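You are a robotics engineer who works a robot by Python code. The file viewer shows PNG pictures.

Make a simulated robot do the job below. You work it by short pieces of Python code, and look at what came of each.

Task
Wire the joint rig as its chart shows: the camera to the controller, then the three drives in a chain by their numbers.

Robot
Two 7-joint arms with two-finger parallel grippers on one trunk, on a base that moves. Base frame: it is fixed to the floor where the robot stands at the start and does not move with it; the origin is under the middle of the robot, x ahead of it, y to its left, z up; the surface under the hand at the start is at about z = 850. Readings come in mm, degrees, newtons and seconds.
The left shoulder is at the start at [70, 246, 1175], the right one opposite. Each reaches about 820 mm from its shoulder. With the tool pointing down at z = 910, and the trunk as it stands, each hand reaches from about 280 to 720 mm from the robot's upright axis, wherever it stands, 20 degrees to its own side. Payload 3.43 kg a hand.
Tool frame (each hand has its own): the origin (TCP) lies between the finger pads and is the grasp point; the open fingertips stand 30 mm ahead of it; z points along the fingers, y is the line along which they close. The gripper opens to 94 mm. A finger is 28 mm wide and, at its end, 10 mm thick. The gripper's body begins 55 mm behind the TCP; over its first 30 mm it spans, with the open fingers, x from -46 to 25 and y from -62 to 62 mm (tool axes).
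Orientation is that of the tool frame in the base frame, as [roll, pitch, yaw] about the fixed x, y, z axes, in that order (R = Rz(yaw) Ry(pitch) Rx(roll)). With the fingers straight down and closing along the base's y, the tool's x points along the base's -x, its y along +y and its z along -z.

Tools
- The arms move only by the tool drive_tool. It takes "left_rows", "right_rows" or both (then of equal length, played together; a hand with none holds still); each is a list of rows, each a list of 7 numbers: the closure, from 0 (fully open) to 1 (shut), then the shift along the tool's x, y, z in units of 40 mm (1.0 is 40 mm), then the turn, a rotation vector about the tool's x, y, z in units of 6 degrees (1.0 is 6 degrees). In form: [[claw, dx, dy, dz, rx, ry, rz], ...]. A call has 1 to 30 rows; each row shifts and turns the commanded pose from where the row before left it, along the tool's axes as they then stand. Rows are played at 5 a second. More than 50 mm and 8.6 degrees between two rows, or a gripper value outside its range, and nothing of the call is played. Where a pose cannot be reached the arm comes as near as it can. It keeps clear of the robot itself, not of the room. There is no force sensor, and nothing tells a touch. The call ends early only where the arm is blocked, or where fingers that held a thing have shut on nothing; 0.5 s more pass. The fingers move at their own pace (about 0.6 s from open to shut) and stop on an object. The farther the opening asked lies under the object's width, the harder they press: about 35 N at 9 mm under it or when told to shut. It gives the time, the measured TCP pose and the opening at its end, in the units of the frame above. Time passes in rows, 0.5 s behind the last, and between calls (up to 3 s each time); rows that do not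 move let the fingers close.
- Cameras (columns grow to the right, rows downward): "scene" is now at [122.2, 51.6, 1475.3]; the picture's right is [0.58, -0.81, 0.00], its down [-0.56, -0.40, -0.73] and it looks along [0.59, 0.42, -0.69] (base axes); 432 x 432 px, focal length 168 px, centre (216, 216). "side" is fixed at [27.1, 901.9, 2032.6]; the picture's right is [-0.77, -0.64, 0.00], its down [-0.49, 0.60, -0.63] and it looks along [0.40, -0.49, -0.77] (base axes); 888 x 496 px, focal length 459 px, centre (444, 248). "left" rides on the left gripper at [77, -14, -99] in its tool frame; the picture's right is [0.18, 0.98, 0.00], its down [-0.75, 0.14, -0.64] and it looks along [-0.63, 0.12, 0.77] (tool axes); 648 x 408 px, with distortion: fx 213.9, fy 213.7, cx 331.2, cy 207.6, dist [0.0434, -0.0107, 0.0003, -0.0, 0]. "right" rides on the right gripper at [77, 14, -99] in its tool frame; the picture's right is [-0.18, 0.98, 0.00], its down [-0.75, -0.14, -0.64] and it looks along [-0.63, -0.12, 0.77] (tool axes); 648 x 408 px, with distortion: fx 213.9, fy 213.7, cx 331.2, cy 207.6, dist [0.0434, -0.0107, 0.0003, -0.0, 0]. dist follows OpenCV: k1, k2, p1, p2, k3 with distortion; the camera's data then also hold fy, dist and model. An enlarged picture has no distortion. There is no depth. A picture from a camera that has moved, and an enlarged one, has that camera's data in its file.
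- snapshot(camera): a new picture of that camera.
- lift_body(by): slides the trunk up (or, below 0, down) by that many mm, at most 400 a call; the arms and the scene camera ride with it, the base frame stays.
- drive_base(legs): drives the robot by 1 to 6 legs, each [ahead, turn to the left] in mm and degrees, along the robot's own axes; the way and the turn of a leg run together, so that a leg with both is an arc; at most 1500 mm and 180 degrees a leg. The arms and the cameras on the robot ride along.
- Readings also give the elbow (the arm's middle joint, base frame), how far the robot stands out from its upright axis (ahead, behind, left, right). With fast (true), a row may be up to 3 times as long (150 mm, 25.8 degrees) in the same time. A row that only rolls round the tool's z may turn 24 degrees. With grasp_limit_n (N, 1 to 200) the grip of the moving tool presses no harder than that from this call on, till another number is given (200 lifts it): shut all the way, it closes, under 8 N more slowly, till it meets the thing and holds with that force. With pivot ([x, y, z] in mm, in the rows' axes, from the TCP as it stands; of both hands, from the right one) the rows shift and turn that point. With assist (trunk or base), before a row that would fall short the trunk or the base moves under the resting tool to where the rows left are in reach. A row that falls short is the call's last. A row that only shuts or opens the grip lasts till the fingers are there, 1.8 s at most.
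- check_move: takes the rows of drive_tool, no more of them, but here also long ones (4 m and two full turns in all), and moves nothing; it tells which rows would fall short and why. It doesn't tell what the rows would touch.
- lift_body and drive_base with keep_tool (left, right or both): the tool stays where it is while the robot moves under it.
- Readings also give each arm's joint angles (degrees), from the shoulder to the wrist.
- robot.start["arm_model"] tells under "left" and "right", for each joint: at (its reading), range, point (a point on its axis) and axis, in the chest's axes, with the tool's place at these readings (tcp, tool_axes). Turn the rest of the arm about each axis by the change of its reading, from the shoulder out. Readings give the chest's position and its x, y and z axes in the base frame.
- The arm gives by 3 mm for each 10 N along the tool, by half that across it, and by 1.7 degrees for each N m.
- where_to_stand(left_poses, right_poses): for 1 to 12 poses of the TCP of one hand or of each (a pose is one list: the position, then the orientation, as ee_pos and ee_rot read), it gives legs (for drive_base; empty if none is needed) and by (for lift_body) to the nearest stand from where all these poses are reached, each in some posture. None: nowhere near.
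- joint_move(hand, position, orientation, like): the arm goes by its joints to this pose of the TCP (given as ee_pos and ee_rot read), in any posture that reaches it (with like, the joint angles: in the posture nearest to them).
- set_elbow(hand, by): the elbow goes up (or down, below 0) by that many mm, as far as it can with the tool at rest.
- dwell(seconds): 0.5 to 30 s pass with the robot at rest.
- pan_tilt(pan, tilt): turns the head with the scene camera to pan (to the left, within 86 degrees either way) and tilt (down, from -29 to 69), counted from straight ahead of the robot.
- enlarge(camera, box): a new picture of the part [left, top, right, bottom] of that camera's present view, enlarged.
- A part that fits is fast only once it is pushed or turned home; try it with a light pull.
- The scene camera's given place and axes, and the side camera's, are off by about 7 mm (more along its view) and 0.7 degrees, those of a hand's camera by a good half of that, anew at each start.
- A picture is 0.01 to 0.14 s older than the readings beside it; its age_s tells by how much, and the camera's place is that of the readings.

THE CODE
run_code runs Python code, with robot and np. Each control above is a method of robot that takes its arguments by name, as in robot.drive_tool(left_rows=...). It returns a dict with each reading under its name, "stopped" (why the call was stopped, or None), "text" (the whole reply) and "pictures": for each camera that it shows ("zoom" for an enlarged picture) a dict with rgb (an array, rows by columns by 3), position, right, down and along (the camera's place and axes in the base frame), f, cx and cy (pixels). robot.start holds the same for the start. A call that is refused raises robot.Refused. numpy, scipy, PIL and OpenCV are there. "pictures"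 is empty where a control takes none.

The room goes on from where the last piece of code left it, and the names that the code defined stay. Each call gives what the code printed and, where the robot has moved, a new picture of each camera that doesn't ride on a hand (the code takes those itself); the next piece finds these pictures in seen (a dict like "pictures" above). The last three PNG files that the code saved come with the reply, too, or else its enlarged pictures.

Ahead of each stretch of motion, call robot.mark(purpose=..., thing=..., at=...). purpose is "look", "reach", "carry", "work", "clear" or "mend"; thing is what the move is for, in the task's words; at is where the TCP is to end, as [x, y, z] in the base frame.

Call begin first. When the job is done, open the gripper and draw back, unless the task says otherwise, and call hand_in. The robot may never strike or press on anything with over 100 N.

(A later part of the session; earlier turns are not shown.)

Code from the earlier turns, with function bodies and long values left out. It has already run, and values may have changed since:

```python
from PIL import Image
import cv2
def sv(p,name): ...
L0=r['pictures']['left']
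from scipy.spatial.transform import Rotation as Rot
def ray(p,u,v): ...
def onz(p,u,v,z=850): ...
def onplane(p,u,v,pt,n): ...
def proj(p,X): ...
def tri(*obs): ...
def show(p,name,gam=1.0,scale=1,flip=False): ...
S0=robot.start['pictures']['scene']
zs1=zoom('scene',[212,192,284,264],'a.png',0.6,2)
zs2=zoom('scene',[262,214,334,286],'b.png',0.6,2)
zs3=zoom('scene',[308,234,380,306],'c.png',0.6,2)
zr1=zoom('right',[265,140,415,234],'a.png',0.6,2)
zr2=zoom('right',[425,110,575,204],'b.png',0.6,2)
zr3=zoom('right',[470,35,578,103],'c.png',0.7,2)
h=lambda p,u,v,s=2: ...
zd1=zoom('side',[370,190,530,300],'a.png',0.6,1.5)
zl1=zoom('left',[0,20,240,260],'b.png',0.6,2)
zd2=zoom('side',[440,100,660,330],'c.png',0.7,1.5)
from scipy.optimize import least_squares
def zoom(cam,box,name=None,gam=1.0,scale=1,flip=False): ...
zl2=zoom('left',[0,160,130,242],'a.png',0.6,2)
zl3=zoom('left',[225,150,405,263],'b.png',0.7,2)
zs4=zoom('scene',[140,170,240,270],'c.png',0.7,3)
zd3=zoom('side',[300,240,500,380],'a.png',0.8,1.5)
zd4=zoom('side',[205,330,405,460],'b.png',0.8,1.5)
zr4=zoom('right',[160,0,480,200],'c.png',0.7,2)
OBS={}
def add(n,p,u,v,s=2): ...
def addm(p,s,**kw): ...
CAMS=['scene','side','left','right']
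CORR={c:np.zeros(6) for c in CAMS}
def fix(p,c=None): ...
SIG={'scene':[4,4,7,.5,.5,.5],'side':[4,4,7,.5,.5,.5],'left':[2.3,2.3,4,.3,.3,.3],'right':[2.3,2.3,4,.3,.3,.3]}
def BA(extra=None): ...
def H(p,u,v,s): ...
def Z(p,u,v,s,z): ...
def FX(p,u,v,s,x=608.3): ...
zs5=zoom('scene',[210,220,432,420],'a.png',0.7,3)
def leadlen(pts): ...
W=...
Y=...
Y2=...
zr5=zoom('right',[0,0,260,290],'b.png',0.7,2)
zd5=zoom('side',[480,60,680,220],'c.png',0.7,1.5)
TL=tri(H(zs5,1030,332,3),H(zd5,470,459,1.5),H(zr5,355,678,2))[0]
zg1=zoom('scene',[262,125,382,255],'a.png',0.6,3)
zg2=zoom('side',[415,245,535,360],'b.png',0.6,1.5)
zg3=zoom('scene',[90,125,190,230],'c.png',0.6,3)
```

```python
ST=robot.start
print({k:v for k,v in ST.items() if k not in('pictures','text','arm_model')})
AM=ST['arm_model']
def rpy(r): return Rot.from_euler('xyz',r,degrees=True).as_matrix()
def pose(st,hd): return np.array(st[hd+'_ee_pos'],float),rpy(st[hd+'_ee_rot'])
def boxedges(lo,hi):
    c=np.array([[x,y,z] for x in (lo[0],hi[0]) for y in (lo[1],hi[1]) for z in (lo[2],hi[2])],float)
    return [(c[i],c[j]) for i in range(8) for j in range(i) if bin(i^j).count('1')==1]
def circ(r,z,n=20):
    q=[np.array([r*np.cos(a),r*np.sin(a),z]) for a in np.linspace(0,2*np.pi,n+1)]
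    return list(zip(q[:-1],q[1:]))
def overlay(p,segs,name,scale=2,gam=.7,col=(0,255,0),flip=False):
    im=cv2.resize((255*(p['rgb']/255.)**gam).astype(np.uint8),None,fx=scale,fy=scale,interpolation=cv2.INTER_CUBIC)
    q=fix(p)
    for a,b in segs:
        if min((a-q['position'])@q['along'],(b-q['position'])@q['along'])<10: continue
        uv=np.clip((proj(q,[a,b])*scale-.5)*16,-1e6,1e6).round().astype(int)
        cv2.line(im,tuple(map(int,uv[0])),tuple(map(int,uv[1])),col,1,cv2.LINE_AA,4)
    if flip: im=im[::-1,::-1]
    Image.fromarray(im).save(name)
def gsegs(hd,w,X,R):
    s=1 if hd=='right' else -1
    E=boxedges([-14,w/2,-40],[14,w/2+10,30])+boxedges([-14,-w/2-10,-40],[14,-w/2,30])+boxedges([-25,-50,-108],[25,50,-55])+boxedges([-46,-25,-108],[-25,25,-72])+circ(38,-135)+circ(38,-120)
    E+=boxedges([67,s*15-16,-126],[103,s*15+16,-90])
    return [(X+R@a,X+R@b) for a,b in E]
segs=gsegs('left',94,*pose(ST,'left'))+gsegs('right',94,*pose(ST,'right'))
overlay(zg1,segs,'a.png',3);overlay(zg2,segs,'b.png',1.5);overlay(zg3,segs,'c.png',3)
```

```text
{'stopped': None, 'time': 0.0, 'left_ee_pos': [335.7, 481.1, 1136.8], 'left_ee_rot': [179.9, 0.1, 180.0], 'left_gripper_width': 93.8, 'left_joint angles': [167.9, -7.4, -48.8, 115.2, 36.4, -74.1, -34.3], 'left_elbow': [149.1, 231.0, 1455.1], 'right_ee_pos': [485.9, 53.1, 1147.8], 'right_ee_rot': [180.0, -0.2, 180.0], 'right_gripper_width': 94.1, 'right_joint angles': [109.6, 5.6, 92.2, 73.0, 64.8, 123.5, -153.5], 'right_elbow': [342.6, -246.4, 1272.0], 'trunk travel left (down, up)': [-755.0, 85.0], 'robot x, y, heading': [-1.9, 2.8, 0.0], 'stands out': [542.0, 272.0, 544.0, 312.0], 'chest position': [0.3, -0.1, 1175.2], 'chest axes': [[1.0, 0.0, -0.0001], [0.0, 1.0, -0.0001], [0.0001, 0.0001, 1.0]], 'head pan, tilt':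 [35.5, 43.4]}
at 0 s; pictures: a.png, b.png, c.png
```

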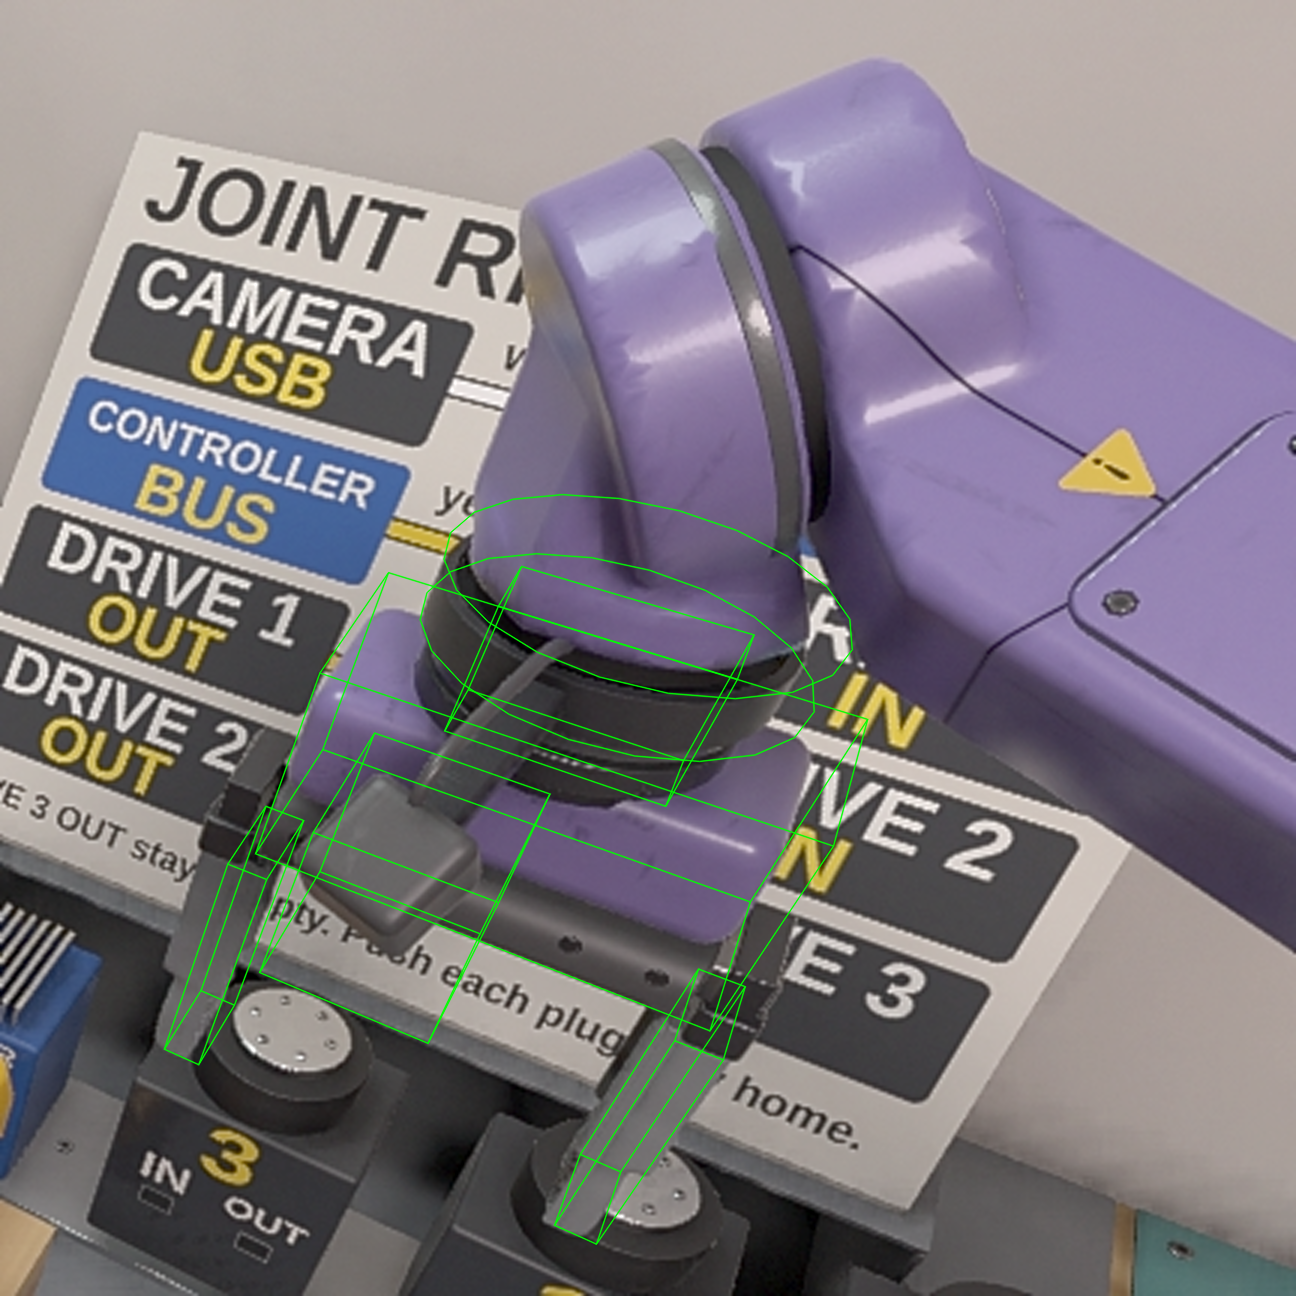

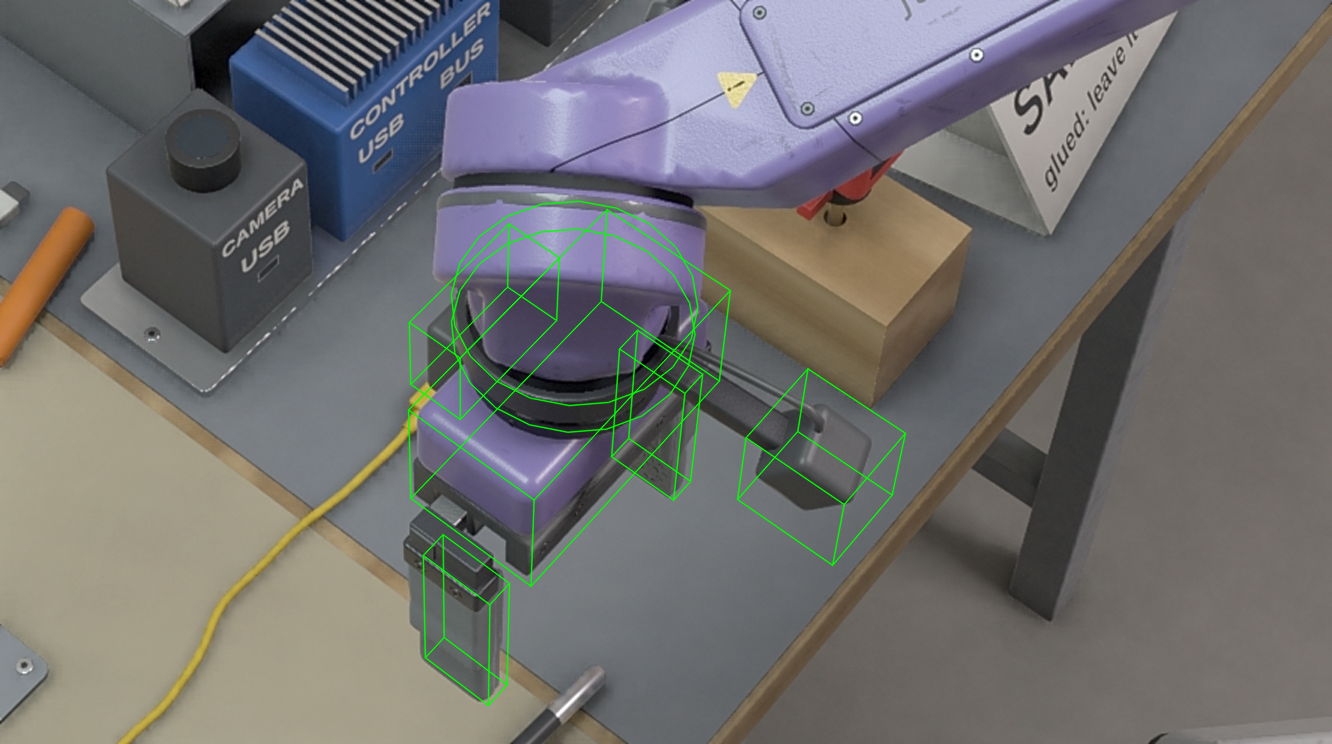

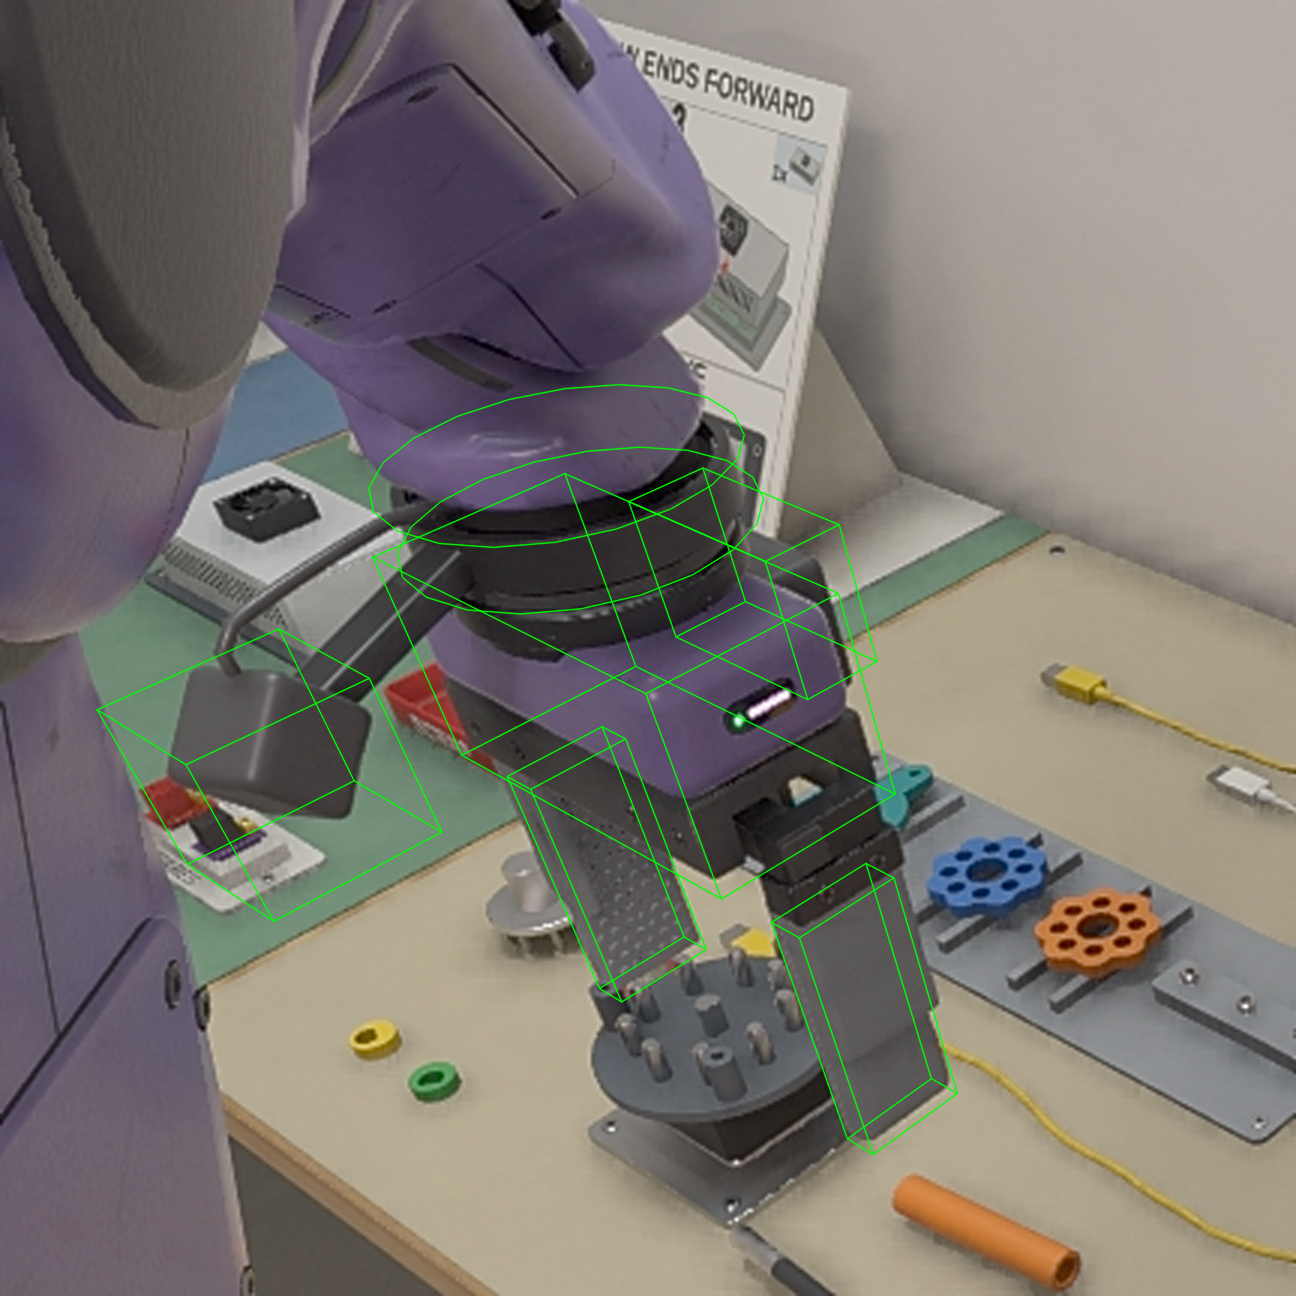

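```python
def rotm(ax,a):
    x,y,z=ax;c,s=np.cos(a),np.sin(a);K=np.array([[0,-z,y],[z,0,-x],[-y,x,0]]);return np.eye(3)+s*K+(1-c)*K@K
MD={}
for hd in('left','right'):
    m=AM[hd];ax=np.array(m['axis']);ax/=np.linalg.norm(ax,axis=1)[:,None]
    U,_,Vt=np.linalg.svd(np.array(m['tool_axes']).T)
    MD[hd]=dict(q0=np.array(m['at']),rng=np.array(m['range']),pt=np.array(m['point']),ax=ax,tcp=np.array(m['tcp']),R=U@Vt)
def FK(hd,q,ch):
    m=MD[hd];t,R=ch[0].copy(),ch[1].copy();Ts=[];pts=[];axs=[]
    for i in range(7):
        pts.append(R@m['pt'][i]+t);axs.append(R@m['ax'][i])
        Ri=rotm(m['ax'][i],np.radians(q[i]-m['q0'][i]));t=t+R@(m['pt'][i]-Ri@m['pt'][i]);R=R@Ri;Ts.append((t,R))
    return R@m['tcp']+t,R@m['R'],np.array(pts),np.array(axs),Ts
def chest(st): return np.array(st['chest position'],float),np.array(st['chest axes'],float).T
def chest_at(x,y,h,z=1175): return np.array([x,y,z],float),rotm([0,0,1],np.radians(h))
def cyl(c0,c1,r,n=14,step=12):
    c0=np.array(c0,float);c1=np.array(c1,float);a=c1-c0;L=np.linalg.norm(a);a/=L
    u=np.cross(a,[.3,.5,.81]);u/=np.linalg.norm(u);v=np.cross(a,u)
    return np.array([c0+a*s+r*(u*np.cos(t)+v*np.sin(t)) for s in np.linspace(0,L,max(2,int(L/step)+1)) for t in np.linspace(0,2*np.pi,n,endpoint=False)])
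def linkpts(hd):
    m=MD[hd];W=m['pt'][5];E=m['pt'][3];S=m['pt'][1]
    a6=m['ax'][5]*np.sign(m['ax'][5][2]);a5=m['ax'][4]*np.sign(m['ax'][4]@(E-W))
    side=a6-(a6@a5)*a5;side/=np.linalg.norm(side)
    L={}
    L[5]=np.vstack([cyl(W-a6*18,W+a6*18,40,20),cyl(W-[0,0,60],W-[0,0,25],33)])
    L[4]=np.vstack([cyl(W+a6*18,W+a6*58,36,20),cyl(W+a5*45+side*30,W+a5*85+side*8,36),cyl(W+a5*85+side*5,W+a5*230,40),cyl(W+a5*230,W+a5*310,46)])
    L[2]=np.vstack([cyl(E-m['ax'][3]*55,E+m['ax'][3]*55,52),cyl(S,E,52,step=25)])
    return L
LP={hd:linkpts(hd) for hd in MD}
def armcloud(hd,q,ch):
    Ts=FK(hd,q,ch)[4]
    return {k:v@Ts[k][1].T+Ts[k][0] for k,v in LP[hd].items()}
def ovpts(p,pts,name,scale,gam=.7):
    im=cv2.resize((255*(p['rgb']/255.)**gam).astype(np.uint8),None,fx=scale,fy=scale,interpolation=cv2.INTER_CUBIC);q=fix(p)
    pts=pts[(pts-q['position'])@q['along']>20]
    for u,v in proj(q,pts)*scale:
        if abs(u)<5000 and abs(v)<5000: cv2.circle(im,(int(u),int(v)),1,(0,255,0),-1)
    Image.fromarray(im).save(name)
pts=np.vstack([np.vstack(list(armcloud(hd,ST[hd+'_joint angles'],chest(ST)).values())) for hd in MD])
ovpts(zg1,pts,'a.png',3);ovpts(zd2,pts,'b.png',1.5)
zd6=zoom('side',[480,150,800,496],'c.png',0.6,1.5)
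for hd in MD:
    m=MD[hd];print(np.linalg.norm(m['pt'][3]-m['pt'][1]),np.linalg.norm(m['pt'][5]-m['pt'][3]),m['ax'][4]@m['ax'][5])
    for e in(2,10,20,30,45,60,90):
        q=m['q0'].copy();q[3]=e;p=FK(hd,q,chest(ST))[2];print(e,round(np.linalg.norm(p[5]-p[1])),end='; ')
```

```text
291.03673307677155 335.72688304632385 0.5002250020646235
2 625; 10 627; 20 625; 30 618; 45 599; 60 570; 90 484; 291.08390542934524 335.8116734123458 0.5002471163022052
2 625; 10 627; 20 625; 30 618; 45 599; 60 571; 90 484;
at 0 s; pictures: a.png, b.png, c.png
```

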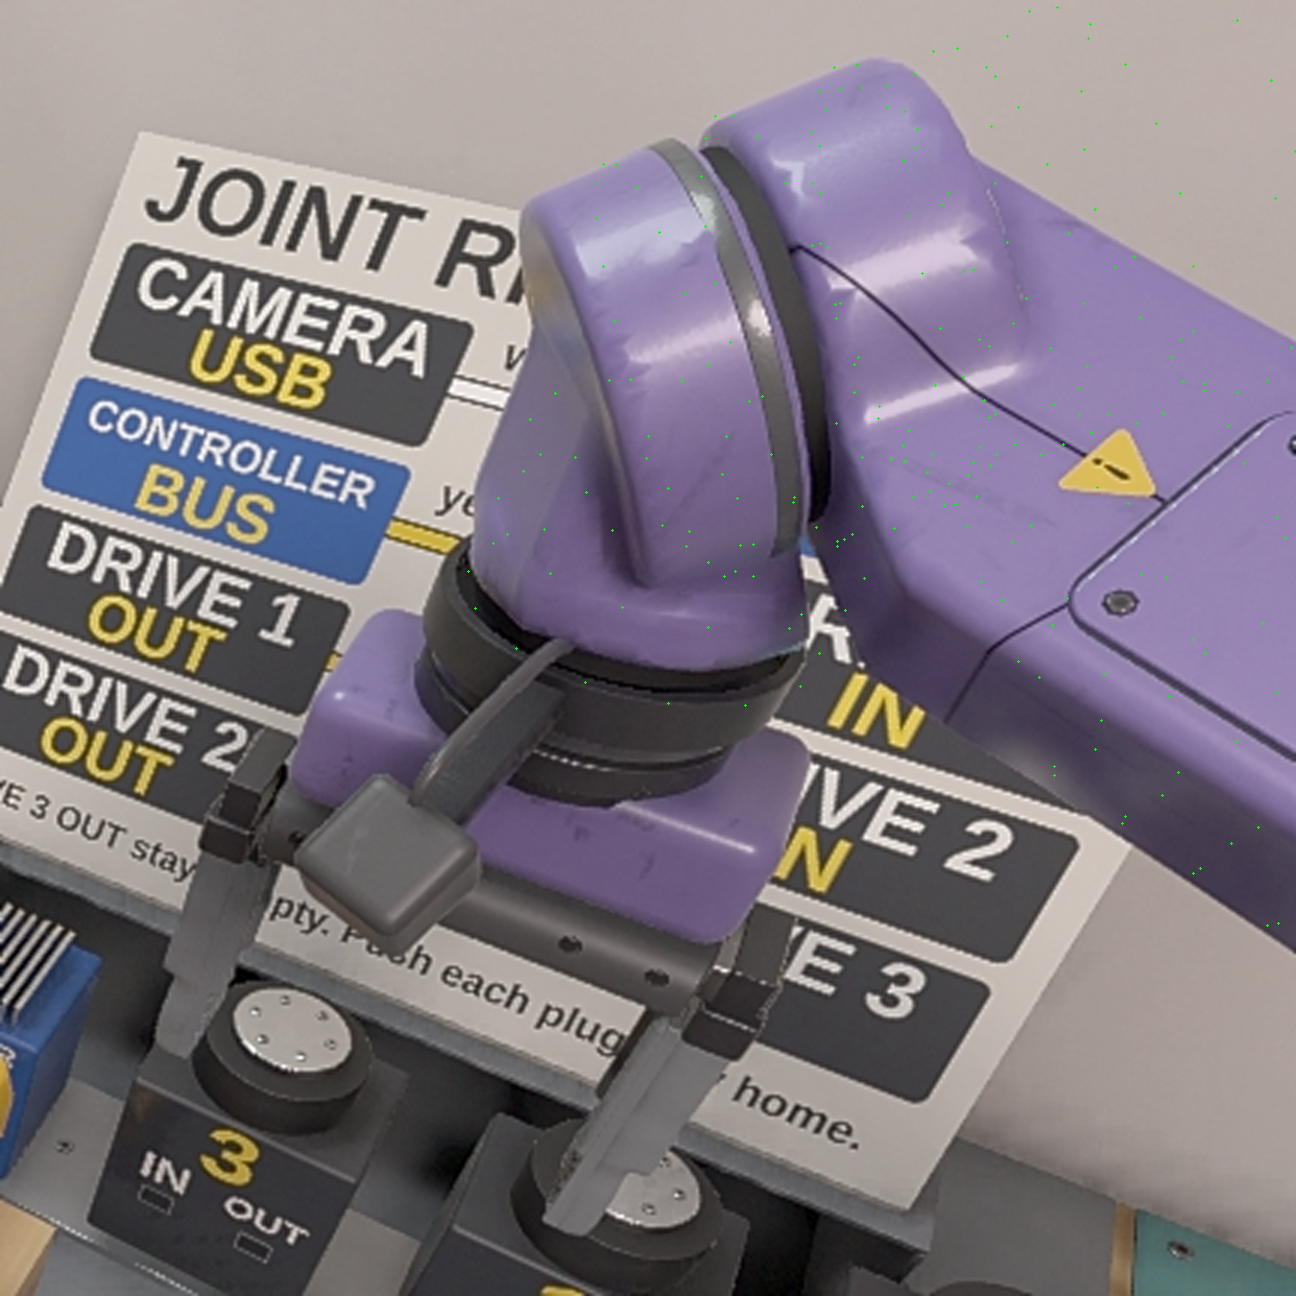

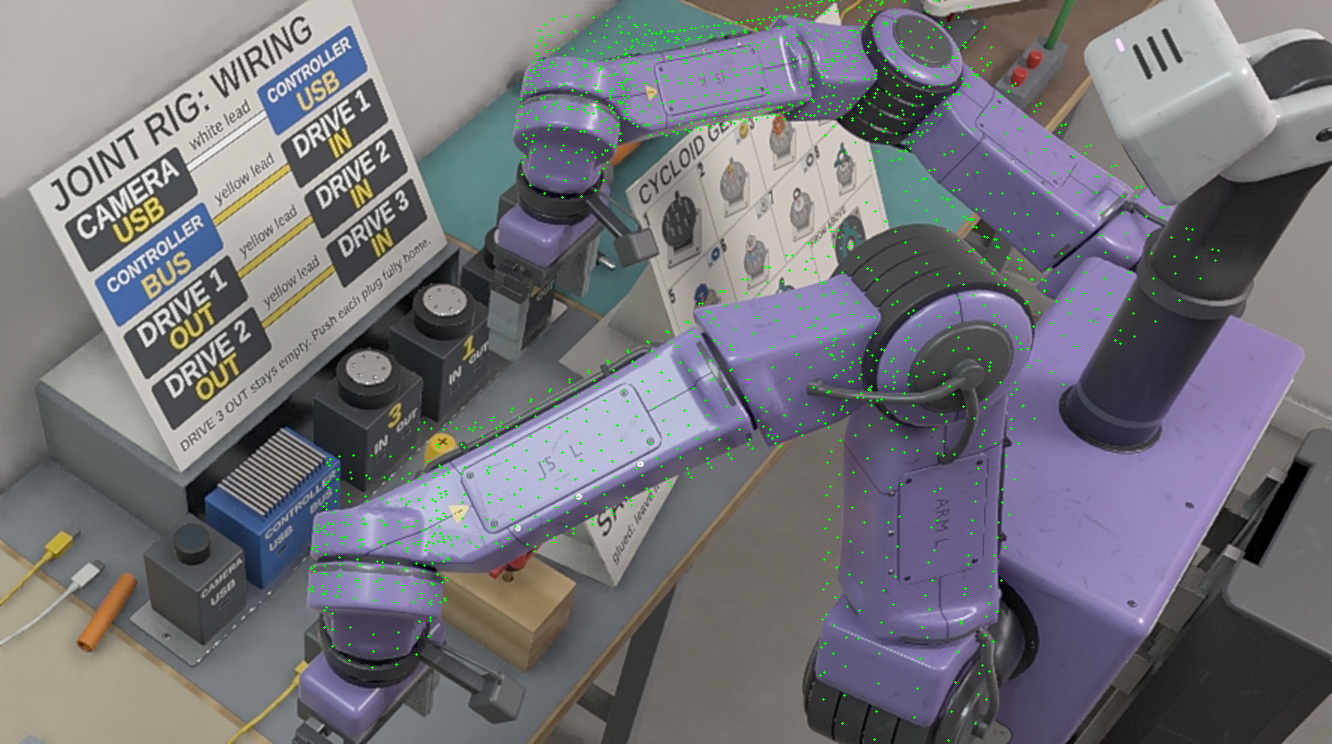

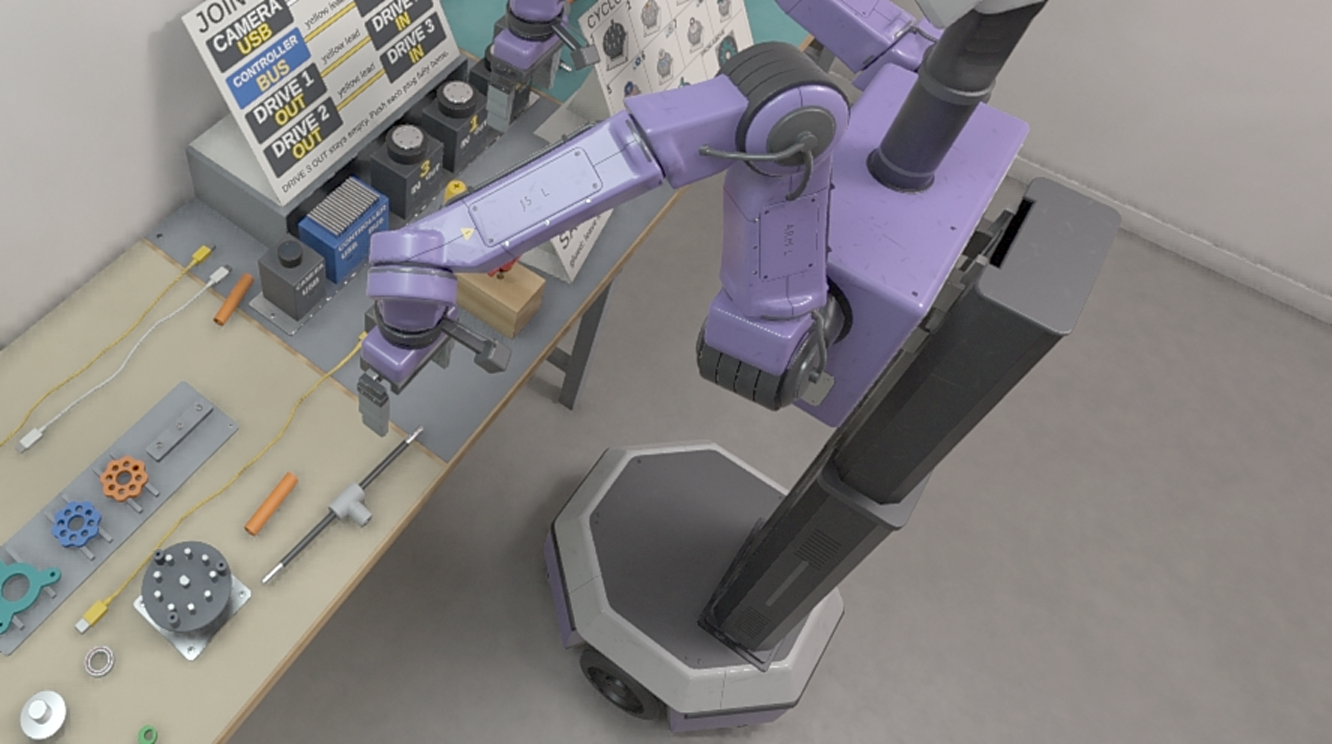

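```python
for z in (1240,1260,1280): print(z,Z(zd6,925,312,1.5,z),Z(zd6,1028,127,1.5,z),Z(zd6,885,63,1.5,z))
print('trunk bottom',onplane(*H(zd6,835,425,1.5),[0,135,0],[0,1,0]))
print('leg',Z(zd6,572,408,1.5,0),Z(zs5,400,1000,3,0),Z(zg2,1050,618,1.5,0))
print('edge',Z(zd6,447,470,1.5,850),Z(zd6,200,735,1.5,850))
print('left leg',onplane(*H(zs4,100,1150,3),[370,0,0],[1,0,0]),onplane(fix(L0),440,92,[370,0,0],[1,0,0]))
print('wall right',Z(zd6,1130,235,1.5,0),Z(zd6,1330,325,1.5,0))
print('base',[Z(zd6,u,v,1.5,300) for u,v in[(607,448),(715,440),(550,530),(845,610)]])
print('far table corner',Z(zd5,1331,53,1.5,850), 'far leg',onplane(*H(zd5,1005,550,1.5),[370,0,0],[1,0,0]))
print('socket corners',np.array([FX(zr1,u,v,2) for u,v in[(751,212),(818,203),(821,228),(753,238)]]))
print('usb socket corners',np.array([FX(zr2,u,v,2) for u,v in[(366,312),(444,299),(459,316),(379,329)]]))
# drive top rings
segs=[]
for y in(93.7,-30.7):
    for r,z in[(32,957),(32,977),(21,982.6)]:
        segs+=[(a+[643.5,y,0],b+[643.5,y,0]) for a,b in circ(r,z,40)]
overlay(zr1,segs,'a.png',2);overlay(zs2,segs,'b.png',2)
print('pin wheel',tri(H(zd4,948,514,1.5),H(zs4,63,467,3)),tri(H(zd4,1046,473,1.5),H(zs4,73,527,3)),'bearing',Z(zd4,722,722,1.5,856))
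print('tube',Z(zd3,582,205,1.5,858),Z(zd3,507,317,1.5,858),'tube2',Z(zd4,1237,235,1.5,858),Z(zd4,1122,385,1.5,858))
print('gear plate',[Z(zd4,u,v,1.5,854) for u,v in[(1095,105),(475,717),(325,555)]],'teal',Z(zd4,598,499,1.5,872),Z(zd4,457,633,1.5,872),Z(zd4,438,470,1.5,872))
print('wheel plate',[Z(zd4,u,v,1.5,854) for u,v in[(812,578),(967,730),(1128,550)]])
zp=zoom('right',[494,52,554,90],'c.png',0.7,2)
```

```text
1240 [ -35.41  157.48 1240.  ] [ -33.34 -163.1  1240.  ] [ 130.82 -165.43 1240.  ]
1260 [ -33.78  176.29 1260.  ] [ -31.76 -136.18 1260.  ] [ 128.23 -138.45 1260.  ]
1280 [ -32.16  195.09 1280.  ] [ -30.19 -109.25 1280.  ] [ 125.65 -111.47 1280.  ]
trunk bottom [-33.74 135.   975.62]
leg [ 389.96 -229.62    0.  ] [ 390.21 -221.7     0.  ] [ 389.5  -225.45    0.  ]
edge [313.71 420.37 850.  ] [334.46 834.14 850.  ]
left leg [370.   838.72 435.6 ] [370.   914.36 328.87]
wall right [ -460.71 -1591.46     0.  ] [ -908.97 -1599.8      0.  ]
base [array([239.53, -33.01, 300.  ]), array([  89.49, -178.97,  300.  ]), array([234.61, 170.37, 300.  ]), array([-229.58,  -33.14,  300.  ])]
far table corner [  323.66 -1597.78   850.  ] far leg [  370.   -1319.42   319.77]
socket corners [[608.3   65.99 888.44]
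 [608.3   80.36 889.4 ]
 [608.3   79.93 900.1 ]
 [608.3   65.62 899.57]]
usb socket corners [[608.3  261.69 891.78]
 [608.3  276.17 891.79]
 [608.3  275.35 899.31]
 [608.3  260.78 899.21]]
pin wheel (array([444.32, 740.63, 919.74]), [0.54, 0.54]) (array([422.65, 703.11, 923.76]), [0.35, 0.35]) bearing [476.97 852.63 856.  ]
tube [718.75 367.51 858.  ] [696.25 451.44 858.  ] tube2 [457.81 553.63 858.  ] [448.6  640.74 858.  ]
gear plate [array([559.61, 547.08, 854.  ]), array([559.85, 918.11, 854.  ]), array([666.25, 918.8 , 854.  ])] teal [584.74 827.57 872.  ] [585.47 901.93 872.  ] [649.48 864.69 872.  ]
wheel plate [array([493.7 , 788.45, 854.  ]), array([395.6 , 788.52, 854.  ]), array([395.71, 691.47, 854.  ])]
at 0 s; pictures: a.png, b.png, c.png
```

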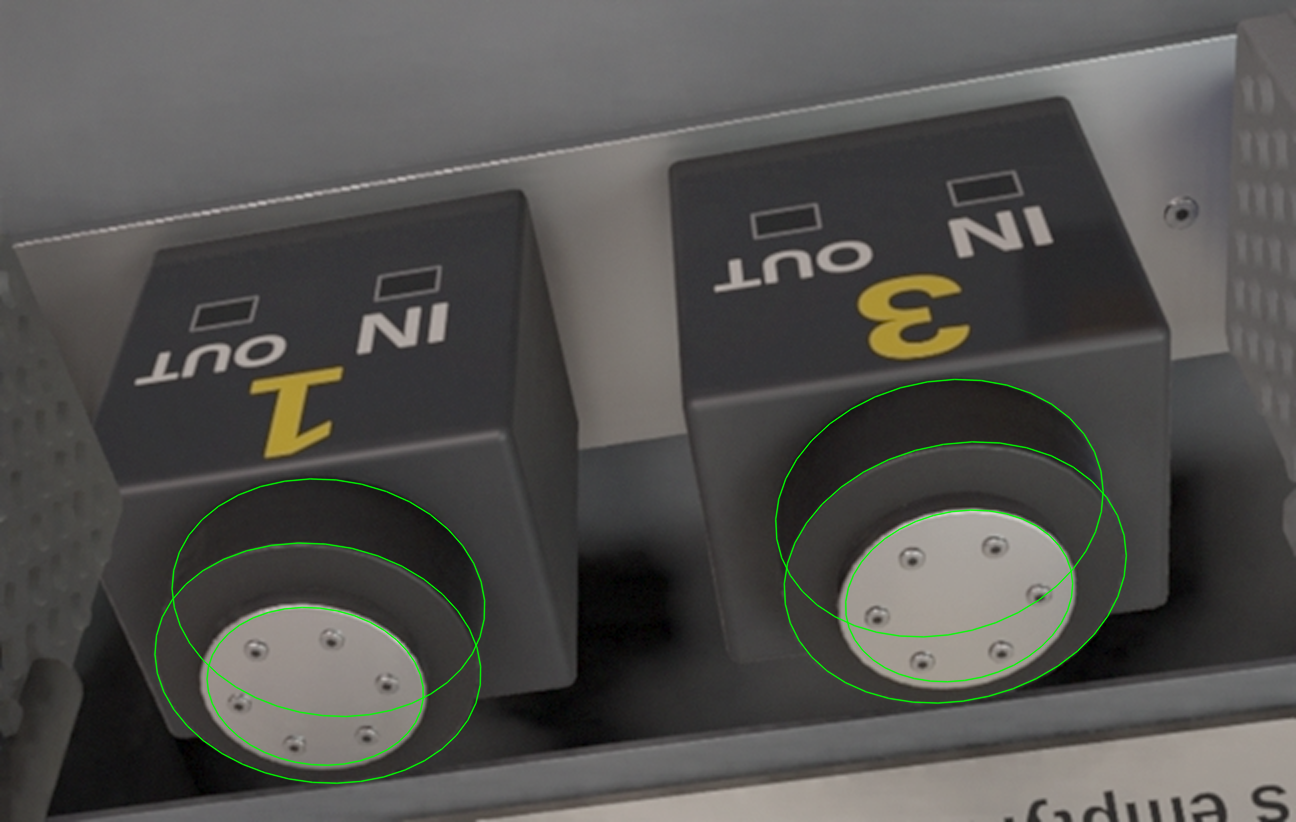

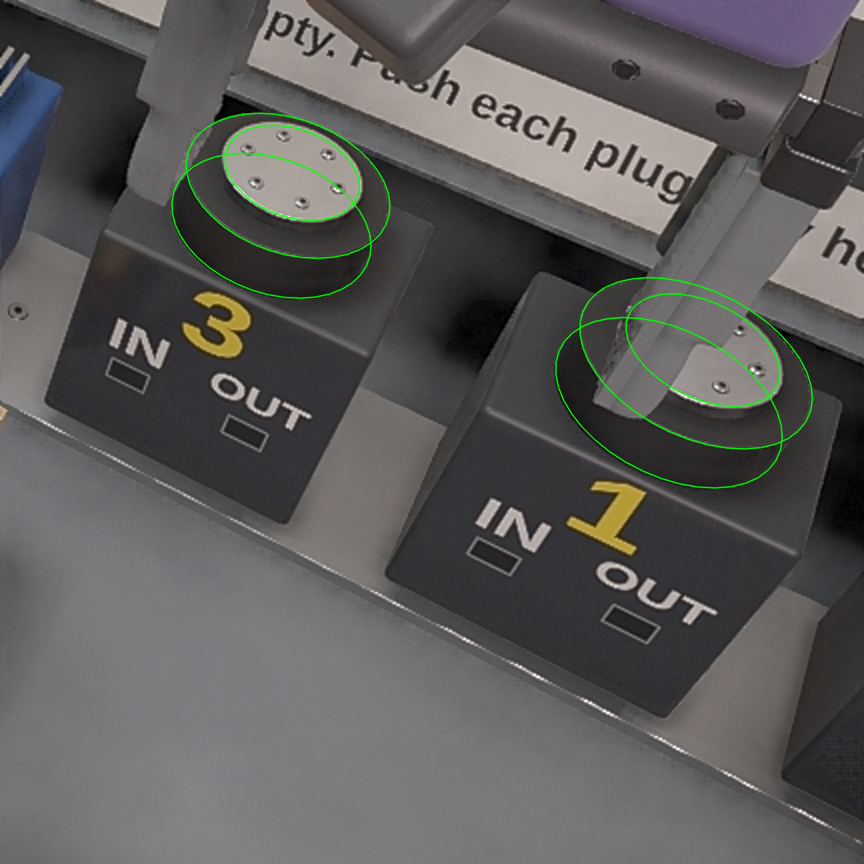

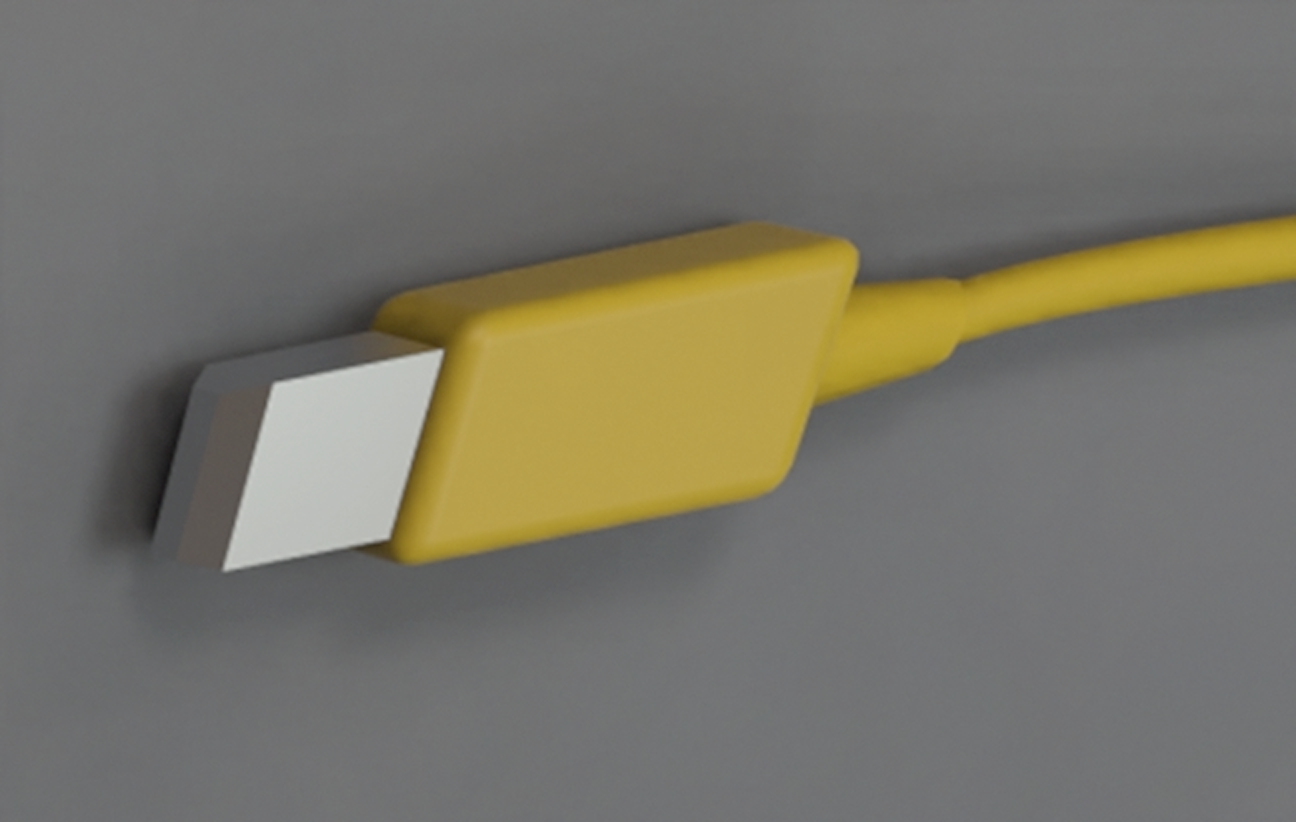

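```python
zs6=zoom('scene',[90,180,200,300],'a.png',0.5,2)
zl4=zoom('left',[380,50,600,230],'b.png',0.6,2)
zd7=zoom('side',[150,330,520,496],'c.png',0.6,1.5)
```

```text
at 0 s; pictures: a.png, b.png, c.png
```

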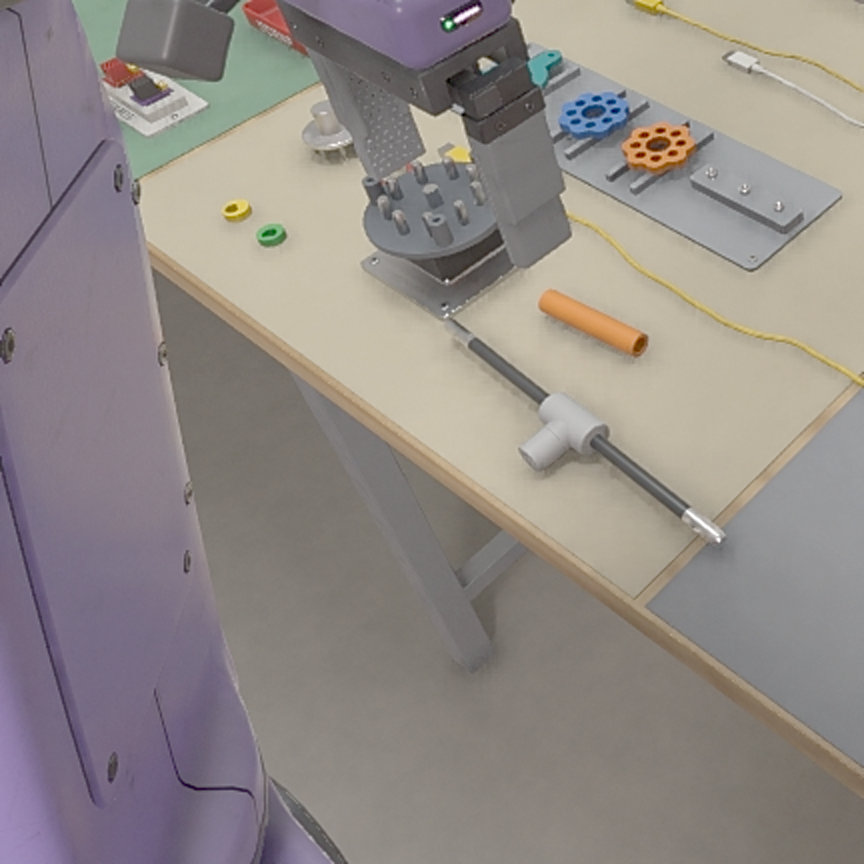

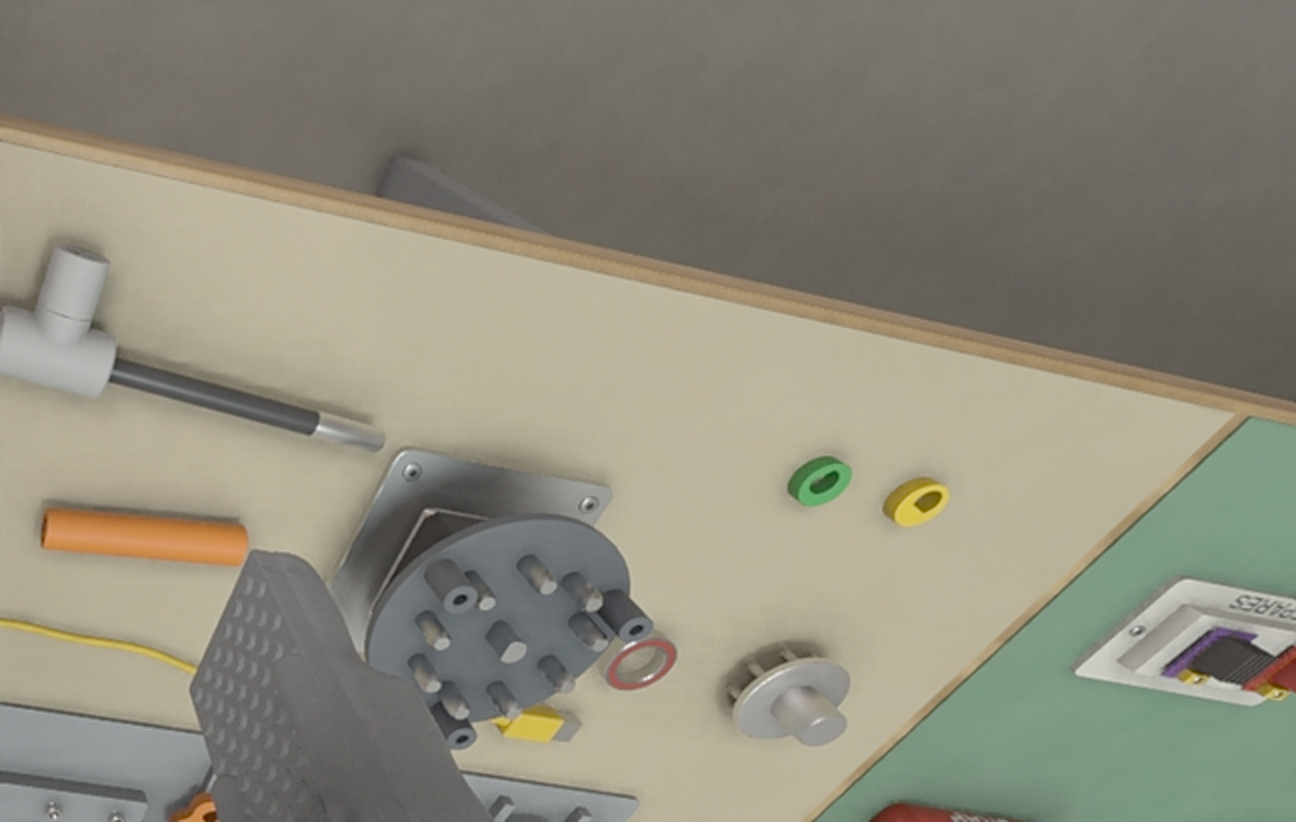

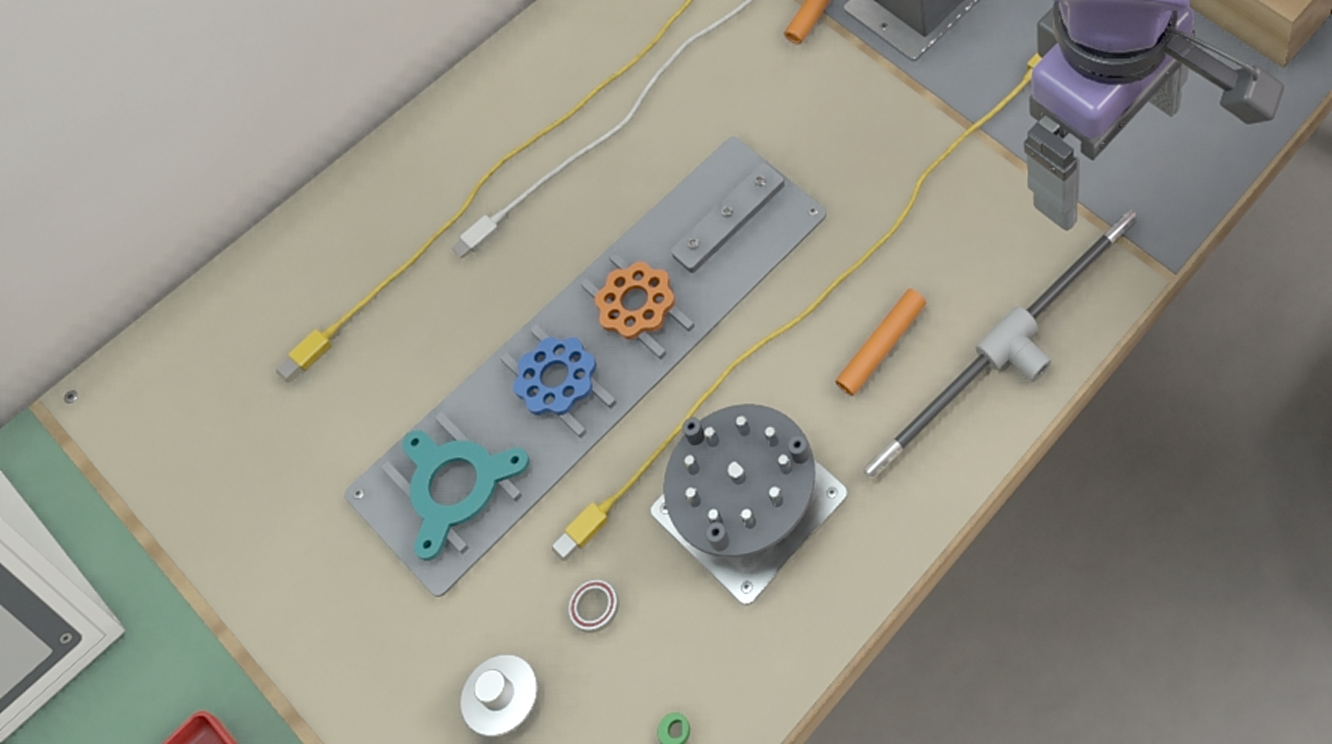

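```python
print(Z(zs6,472,673,2,0),Z(zl4,395,156,2,0), Z(zl4,1240,412,2,850),Z(zd7,70,397,1.5,850),Z(zd7,820,712,1.5,850))
def sdbox(X,lo,hi):
    c=(np.array(lo)+np.array(hi))/2;hh=(np.array(hi)-np.array(lo))/2
    q=np.abs(X-c)-hh
    return np.linalg.norm(np.maximum(q,0),axis=1)+np.minimum(q.max(1),0)
def sdcyl(X,c,r,z0,z1):
    q=np.stack([np.linalg.norm(X[:,:2]-c,axis=1)-r,np.abs(X[:,2]-(z0+z1)/2)-(z1-z0)/2],1)
    return np.linalg.norm(np.maximum(q,0),axis=1)+np.minimum(q.max(1),0)
def sdlean(X,x0,z0,y0,y1,L=301,th=4):
    u=np.array([.5,0,.866]);n=np.array([.866,0,-.5]);D=X-[x0,0,z0]
    return sdbox(np.stack([D@u,X[:,1],D@n],1),[0,y0,0],[L,y1,th])
def sdrib(X,y):
    n=np.array([200.,0,64.]);n/=np.linalg.norm(n)
    return np.maximum.reduce([np.abs(X[:,1]-y)-2,(X-[556,0,852])@n,-(X-[374,0,852])@np.array([.866,0,-.5])])
ENV={'table':lambda X:sdbox(X,[312,-1600,820],[900,2500,850]),'wall':lambda X:np.minimum(900-X[:,0],X[:,1]+1600),
'block':lambda X:sdbox(X,[361,139,850],[553,209,919]),'ysd':lambda X:sdcyl(X,[500,171],17,919,1046),'rsd':lambda X:sdbox(X,[392,152,919],[438,198,1075]),
'poster':lambda X:sdlean(X,374,852,-568,-147),'rib':lambda X:np.minimum(sdrib(X,-231),sdrib(X,-484)),'chart':lambda X:sdlean(X,705,965,-121,299),
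'shelf':lambda X:sdbox(X,[695,-132,850],[890,312,965]),'sample':lambda X:sdbox(X,[350,-106,850],[450,88,933]),
'camera':lambda X:np.minimum(sdbox(X,[608,319,850],[679,381,949]),sdcyl(X,[643,349.5],16,940,968)),'ctrl':lambda X:np.minimum(sdbox(X,[608,177,850],[679,298,948]),sdbox(X,[613,185,900],[675,290,957]))}
for nm,y in(('d3',93.8),('d1',-30.6),('d2',-155.2)):
    ENV[nm]=lambda X,y=y:np.minimum.reduce([sdbox(X,[608.3,y-45,850],[679,y+45,956.5]),sdcyl(X,[643.5,y],31.7,940,976.3),sdcyl(X,[643.5,y],21.7,940,982.6)])
ENV['wheel']=lambda X:sdcyl(X,[444,740],52,850,925)
def boxpts(lo,hi,step=7):
    g=[np.linspace(lo[i],hi[i],max(2,int((hi[i]-lo[i])/step)+2)) for i in range(3)]
    G=np.stack(np.meshgrid(*g),-1).reshape(-1,3)
    return G[((np.isclose(G,lo))|(np.isclose(G,hi))).any(1)]
CAMT={'left':(np.array([77,-14,-99.]),np.array([[.18,.98,0],[-.75,.14,-.64],[-.63,.12,.77]]).T),'right':(np.array([77,14,-99.]),np.array([[-.18,.98,0],[-.75,-.14,-.64],[-.63,-.12,.77]]).T)}
GB={}
for hd in MD:
    c,M=CAMT[hd]
    GB[hd]={'body':np.vstack([boxpts([-25,-48,-101],[25,48,-55]),boxpts([-46,-22,-100],[-25,22,-66]),cyl([0,0,-100],[0,0,-132],36.5,24)]),
      'cam':np.vstack([boxpts([-13,-13,-25],[13,13,1])@M.T+c,cyl([35,c[1]*.4,-122],c-M[:,2]*16,10,8)])}
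def gcloud(hd,X,R,w):
    G=dict(GB[hd]);f=np.vstack([boxpts([-14,w/2,5],[14,w/2+10,30]),boxpts([-14,w/2,-66],[14,w/2+15,5])]);G['fing']=np.vstack([f,f*[1,-1,1]])
    return {k:v@R.T+X for k,v in G.items()}
def clear(cl,top=4,skip=()):
    out=[]
    for k,v in cl.items():
        for n,f in ENV.items():
            if (k,n) in skip or n in skip: continue
            out.append((round(float(f(v).min()),1),k,n))
    return sorted(out,key=lambda a:a[0])[:top]
def full(hd,q,ch,w=16):
    X,R=FK(hd,q,ch)[:2];c=gcloud(hd,X,R,w);c.update(armcloud(hd,q,ch));return c
def hand(head,tilt=0,rev=False):
    # plug points along heading 'head' (deg about z); fingers lean toward the tip by 'tilt'
    R=np.diag([-1.,1,-1]) if not rev else np.diag([1.,-1,-1])
    return rotm([0,0,1],np.radians(head))@rotm([0,1,0],-np.radians(tilt))@R
def swivel(hd,pts):
    S,E,W=pts[1],pts[3],pts[5];a=(W-S)/np.linalg.norm(W-S);up=np.array([0,0,1.])-a[2]*a;up/=np.linalg.norm(up);out=np.cross(up,a)*(1 if hd=='left' else -1)
    return np.degrees(np.arctan2((E-S)@out,(E-S)@up))
def IK(hd,X,R,ch,q0,sw=None,it=60):
    q=np.array(q0,float);rng=MD[hd]['rng']
    for i in range(it):
        x,r,pts,axs,_=FK(hd,q,ch)
        e=np.concatenate([(X-x)/300,Rot.from_matrix(R@r.T).as_rotvec()])
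        J=np.vstack([np.cross(axs,x-pts).T/300,axs.T])
        if sw is not None:
            s0=swivel(hd,pts);g=np.zeros(7)
            for k in range(4):
                p2=pts.copy();p2[k+1:]+=np.cross(axs[k],pts[k+1:]-pts[k])*1e-4;g[k]=np.radians(swivel(hd,p2)-s0)/1e-4
            J=np.vstack([J,g*.5]);e=np.append(e,.5*np.radians(sw-s0))
        if np.linalg.norm(e)<2e-4:break
        dq=J.T@np.linalg.solve(J@J.T+1e-4*np.eye(len(e)),e);dq*=min(1,.35/np.abs(dq).max())
        q=q+np.degrees(dq);q[:6]=np.clip(q[:6],rng[:6,0],rng[:6,1]);q[3]=max(q[3],14)
    return q,np.linalg.norm(e)*300
for hd in MD: print(hd,swivel(hd,FK(hd,ST[hd+'_joint angles'],chest(ST))[2]))
QN={'left':np.array([110,20,-50,70,40,-90,-100.]),'right':np.array([110,20,50,70,40,90,-100.])}
for hd in MD:
    s=1 if hd=='left' else -1
    for sw in(0,30,60,90):
        q,e=IK(hd,np.array([520,s*170,920.]),hand(0),chest_at(0,0,0),ST[hd+'_joint angles'],sw);print(hd,sw,q,round(e,1))
        if sw==30: QN[hd]=q
```

```text
[ 387.52 1014.54    0.  ] [ 386.9 1018.     0. ] [ 319.31 1026.93  850.  ] [ 882.11 1004.58  850.  ] [312.86 803.06 850.  ]
left -15.209277598835152
right 80.41364660782725
left 0 [134.66  -6.85   6.73  96.44  11.42 -43.97  21.01] 0.0
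left 30 [128.05  15.88  25.83  96.42 -29.57 -53.36  52.72] 0.0
left 60 [111.77  34.49  51.47  96.41 -52.31 -74.87  72.81] 0.0
left 90 [  83.24   42.86   88.15   96.41  -64.22 -101.42   85.37] 0.0
right 0 [ 134.69   -6.88    6.76   96.4   164.     44.05 -181.8 ] 25.6
right 30 [ 128.07   15.86   25.86   96.46  122.19   53.38 -155.45] 0.0
right 60 [ 111.79   34.47   51.49   96.45   85.76   74.91 -149.06] 0.0
right 90 [  83.24   42.83   88.17   96.44   52.88  101.46 -157.49] 0.0
at 0 s; pictures: none, as the robot has not moved
```

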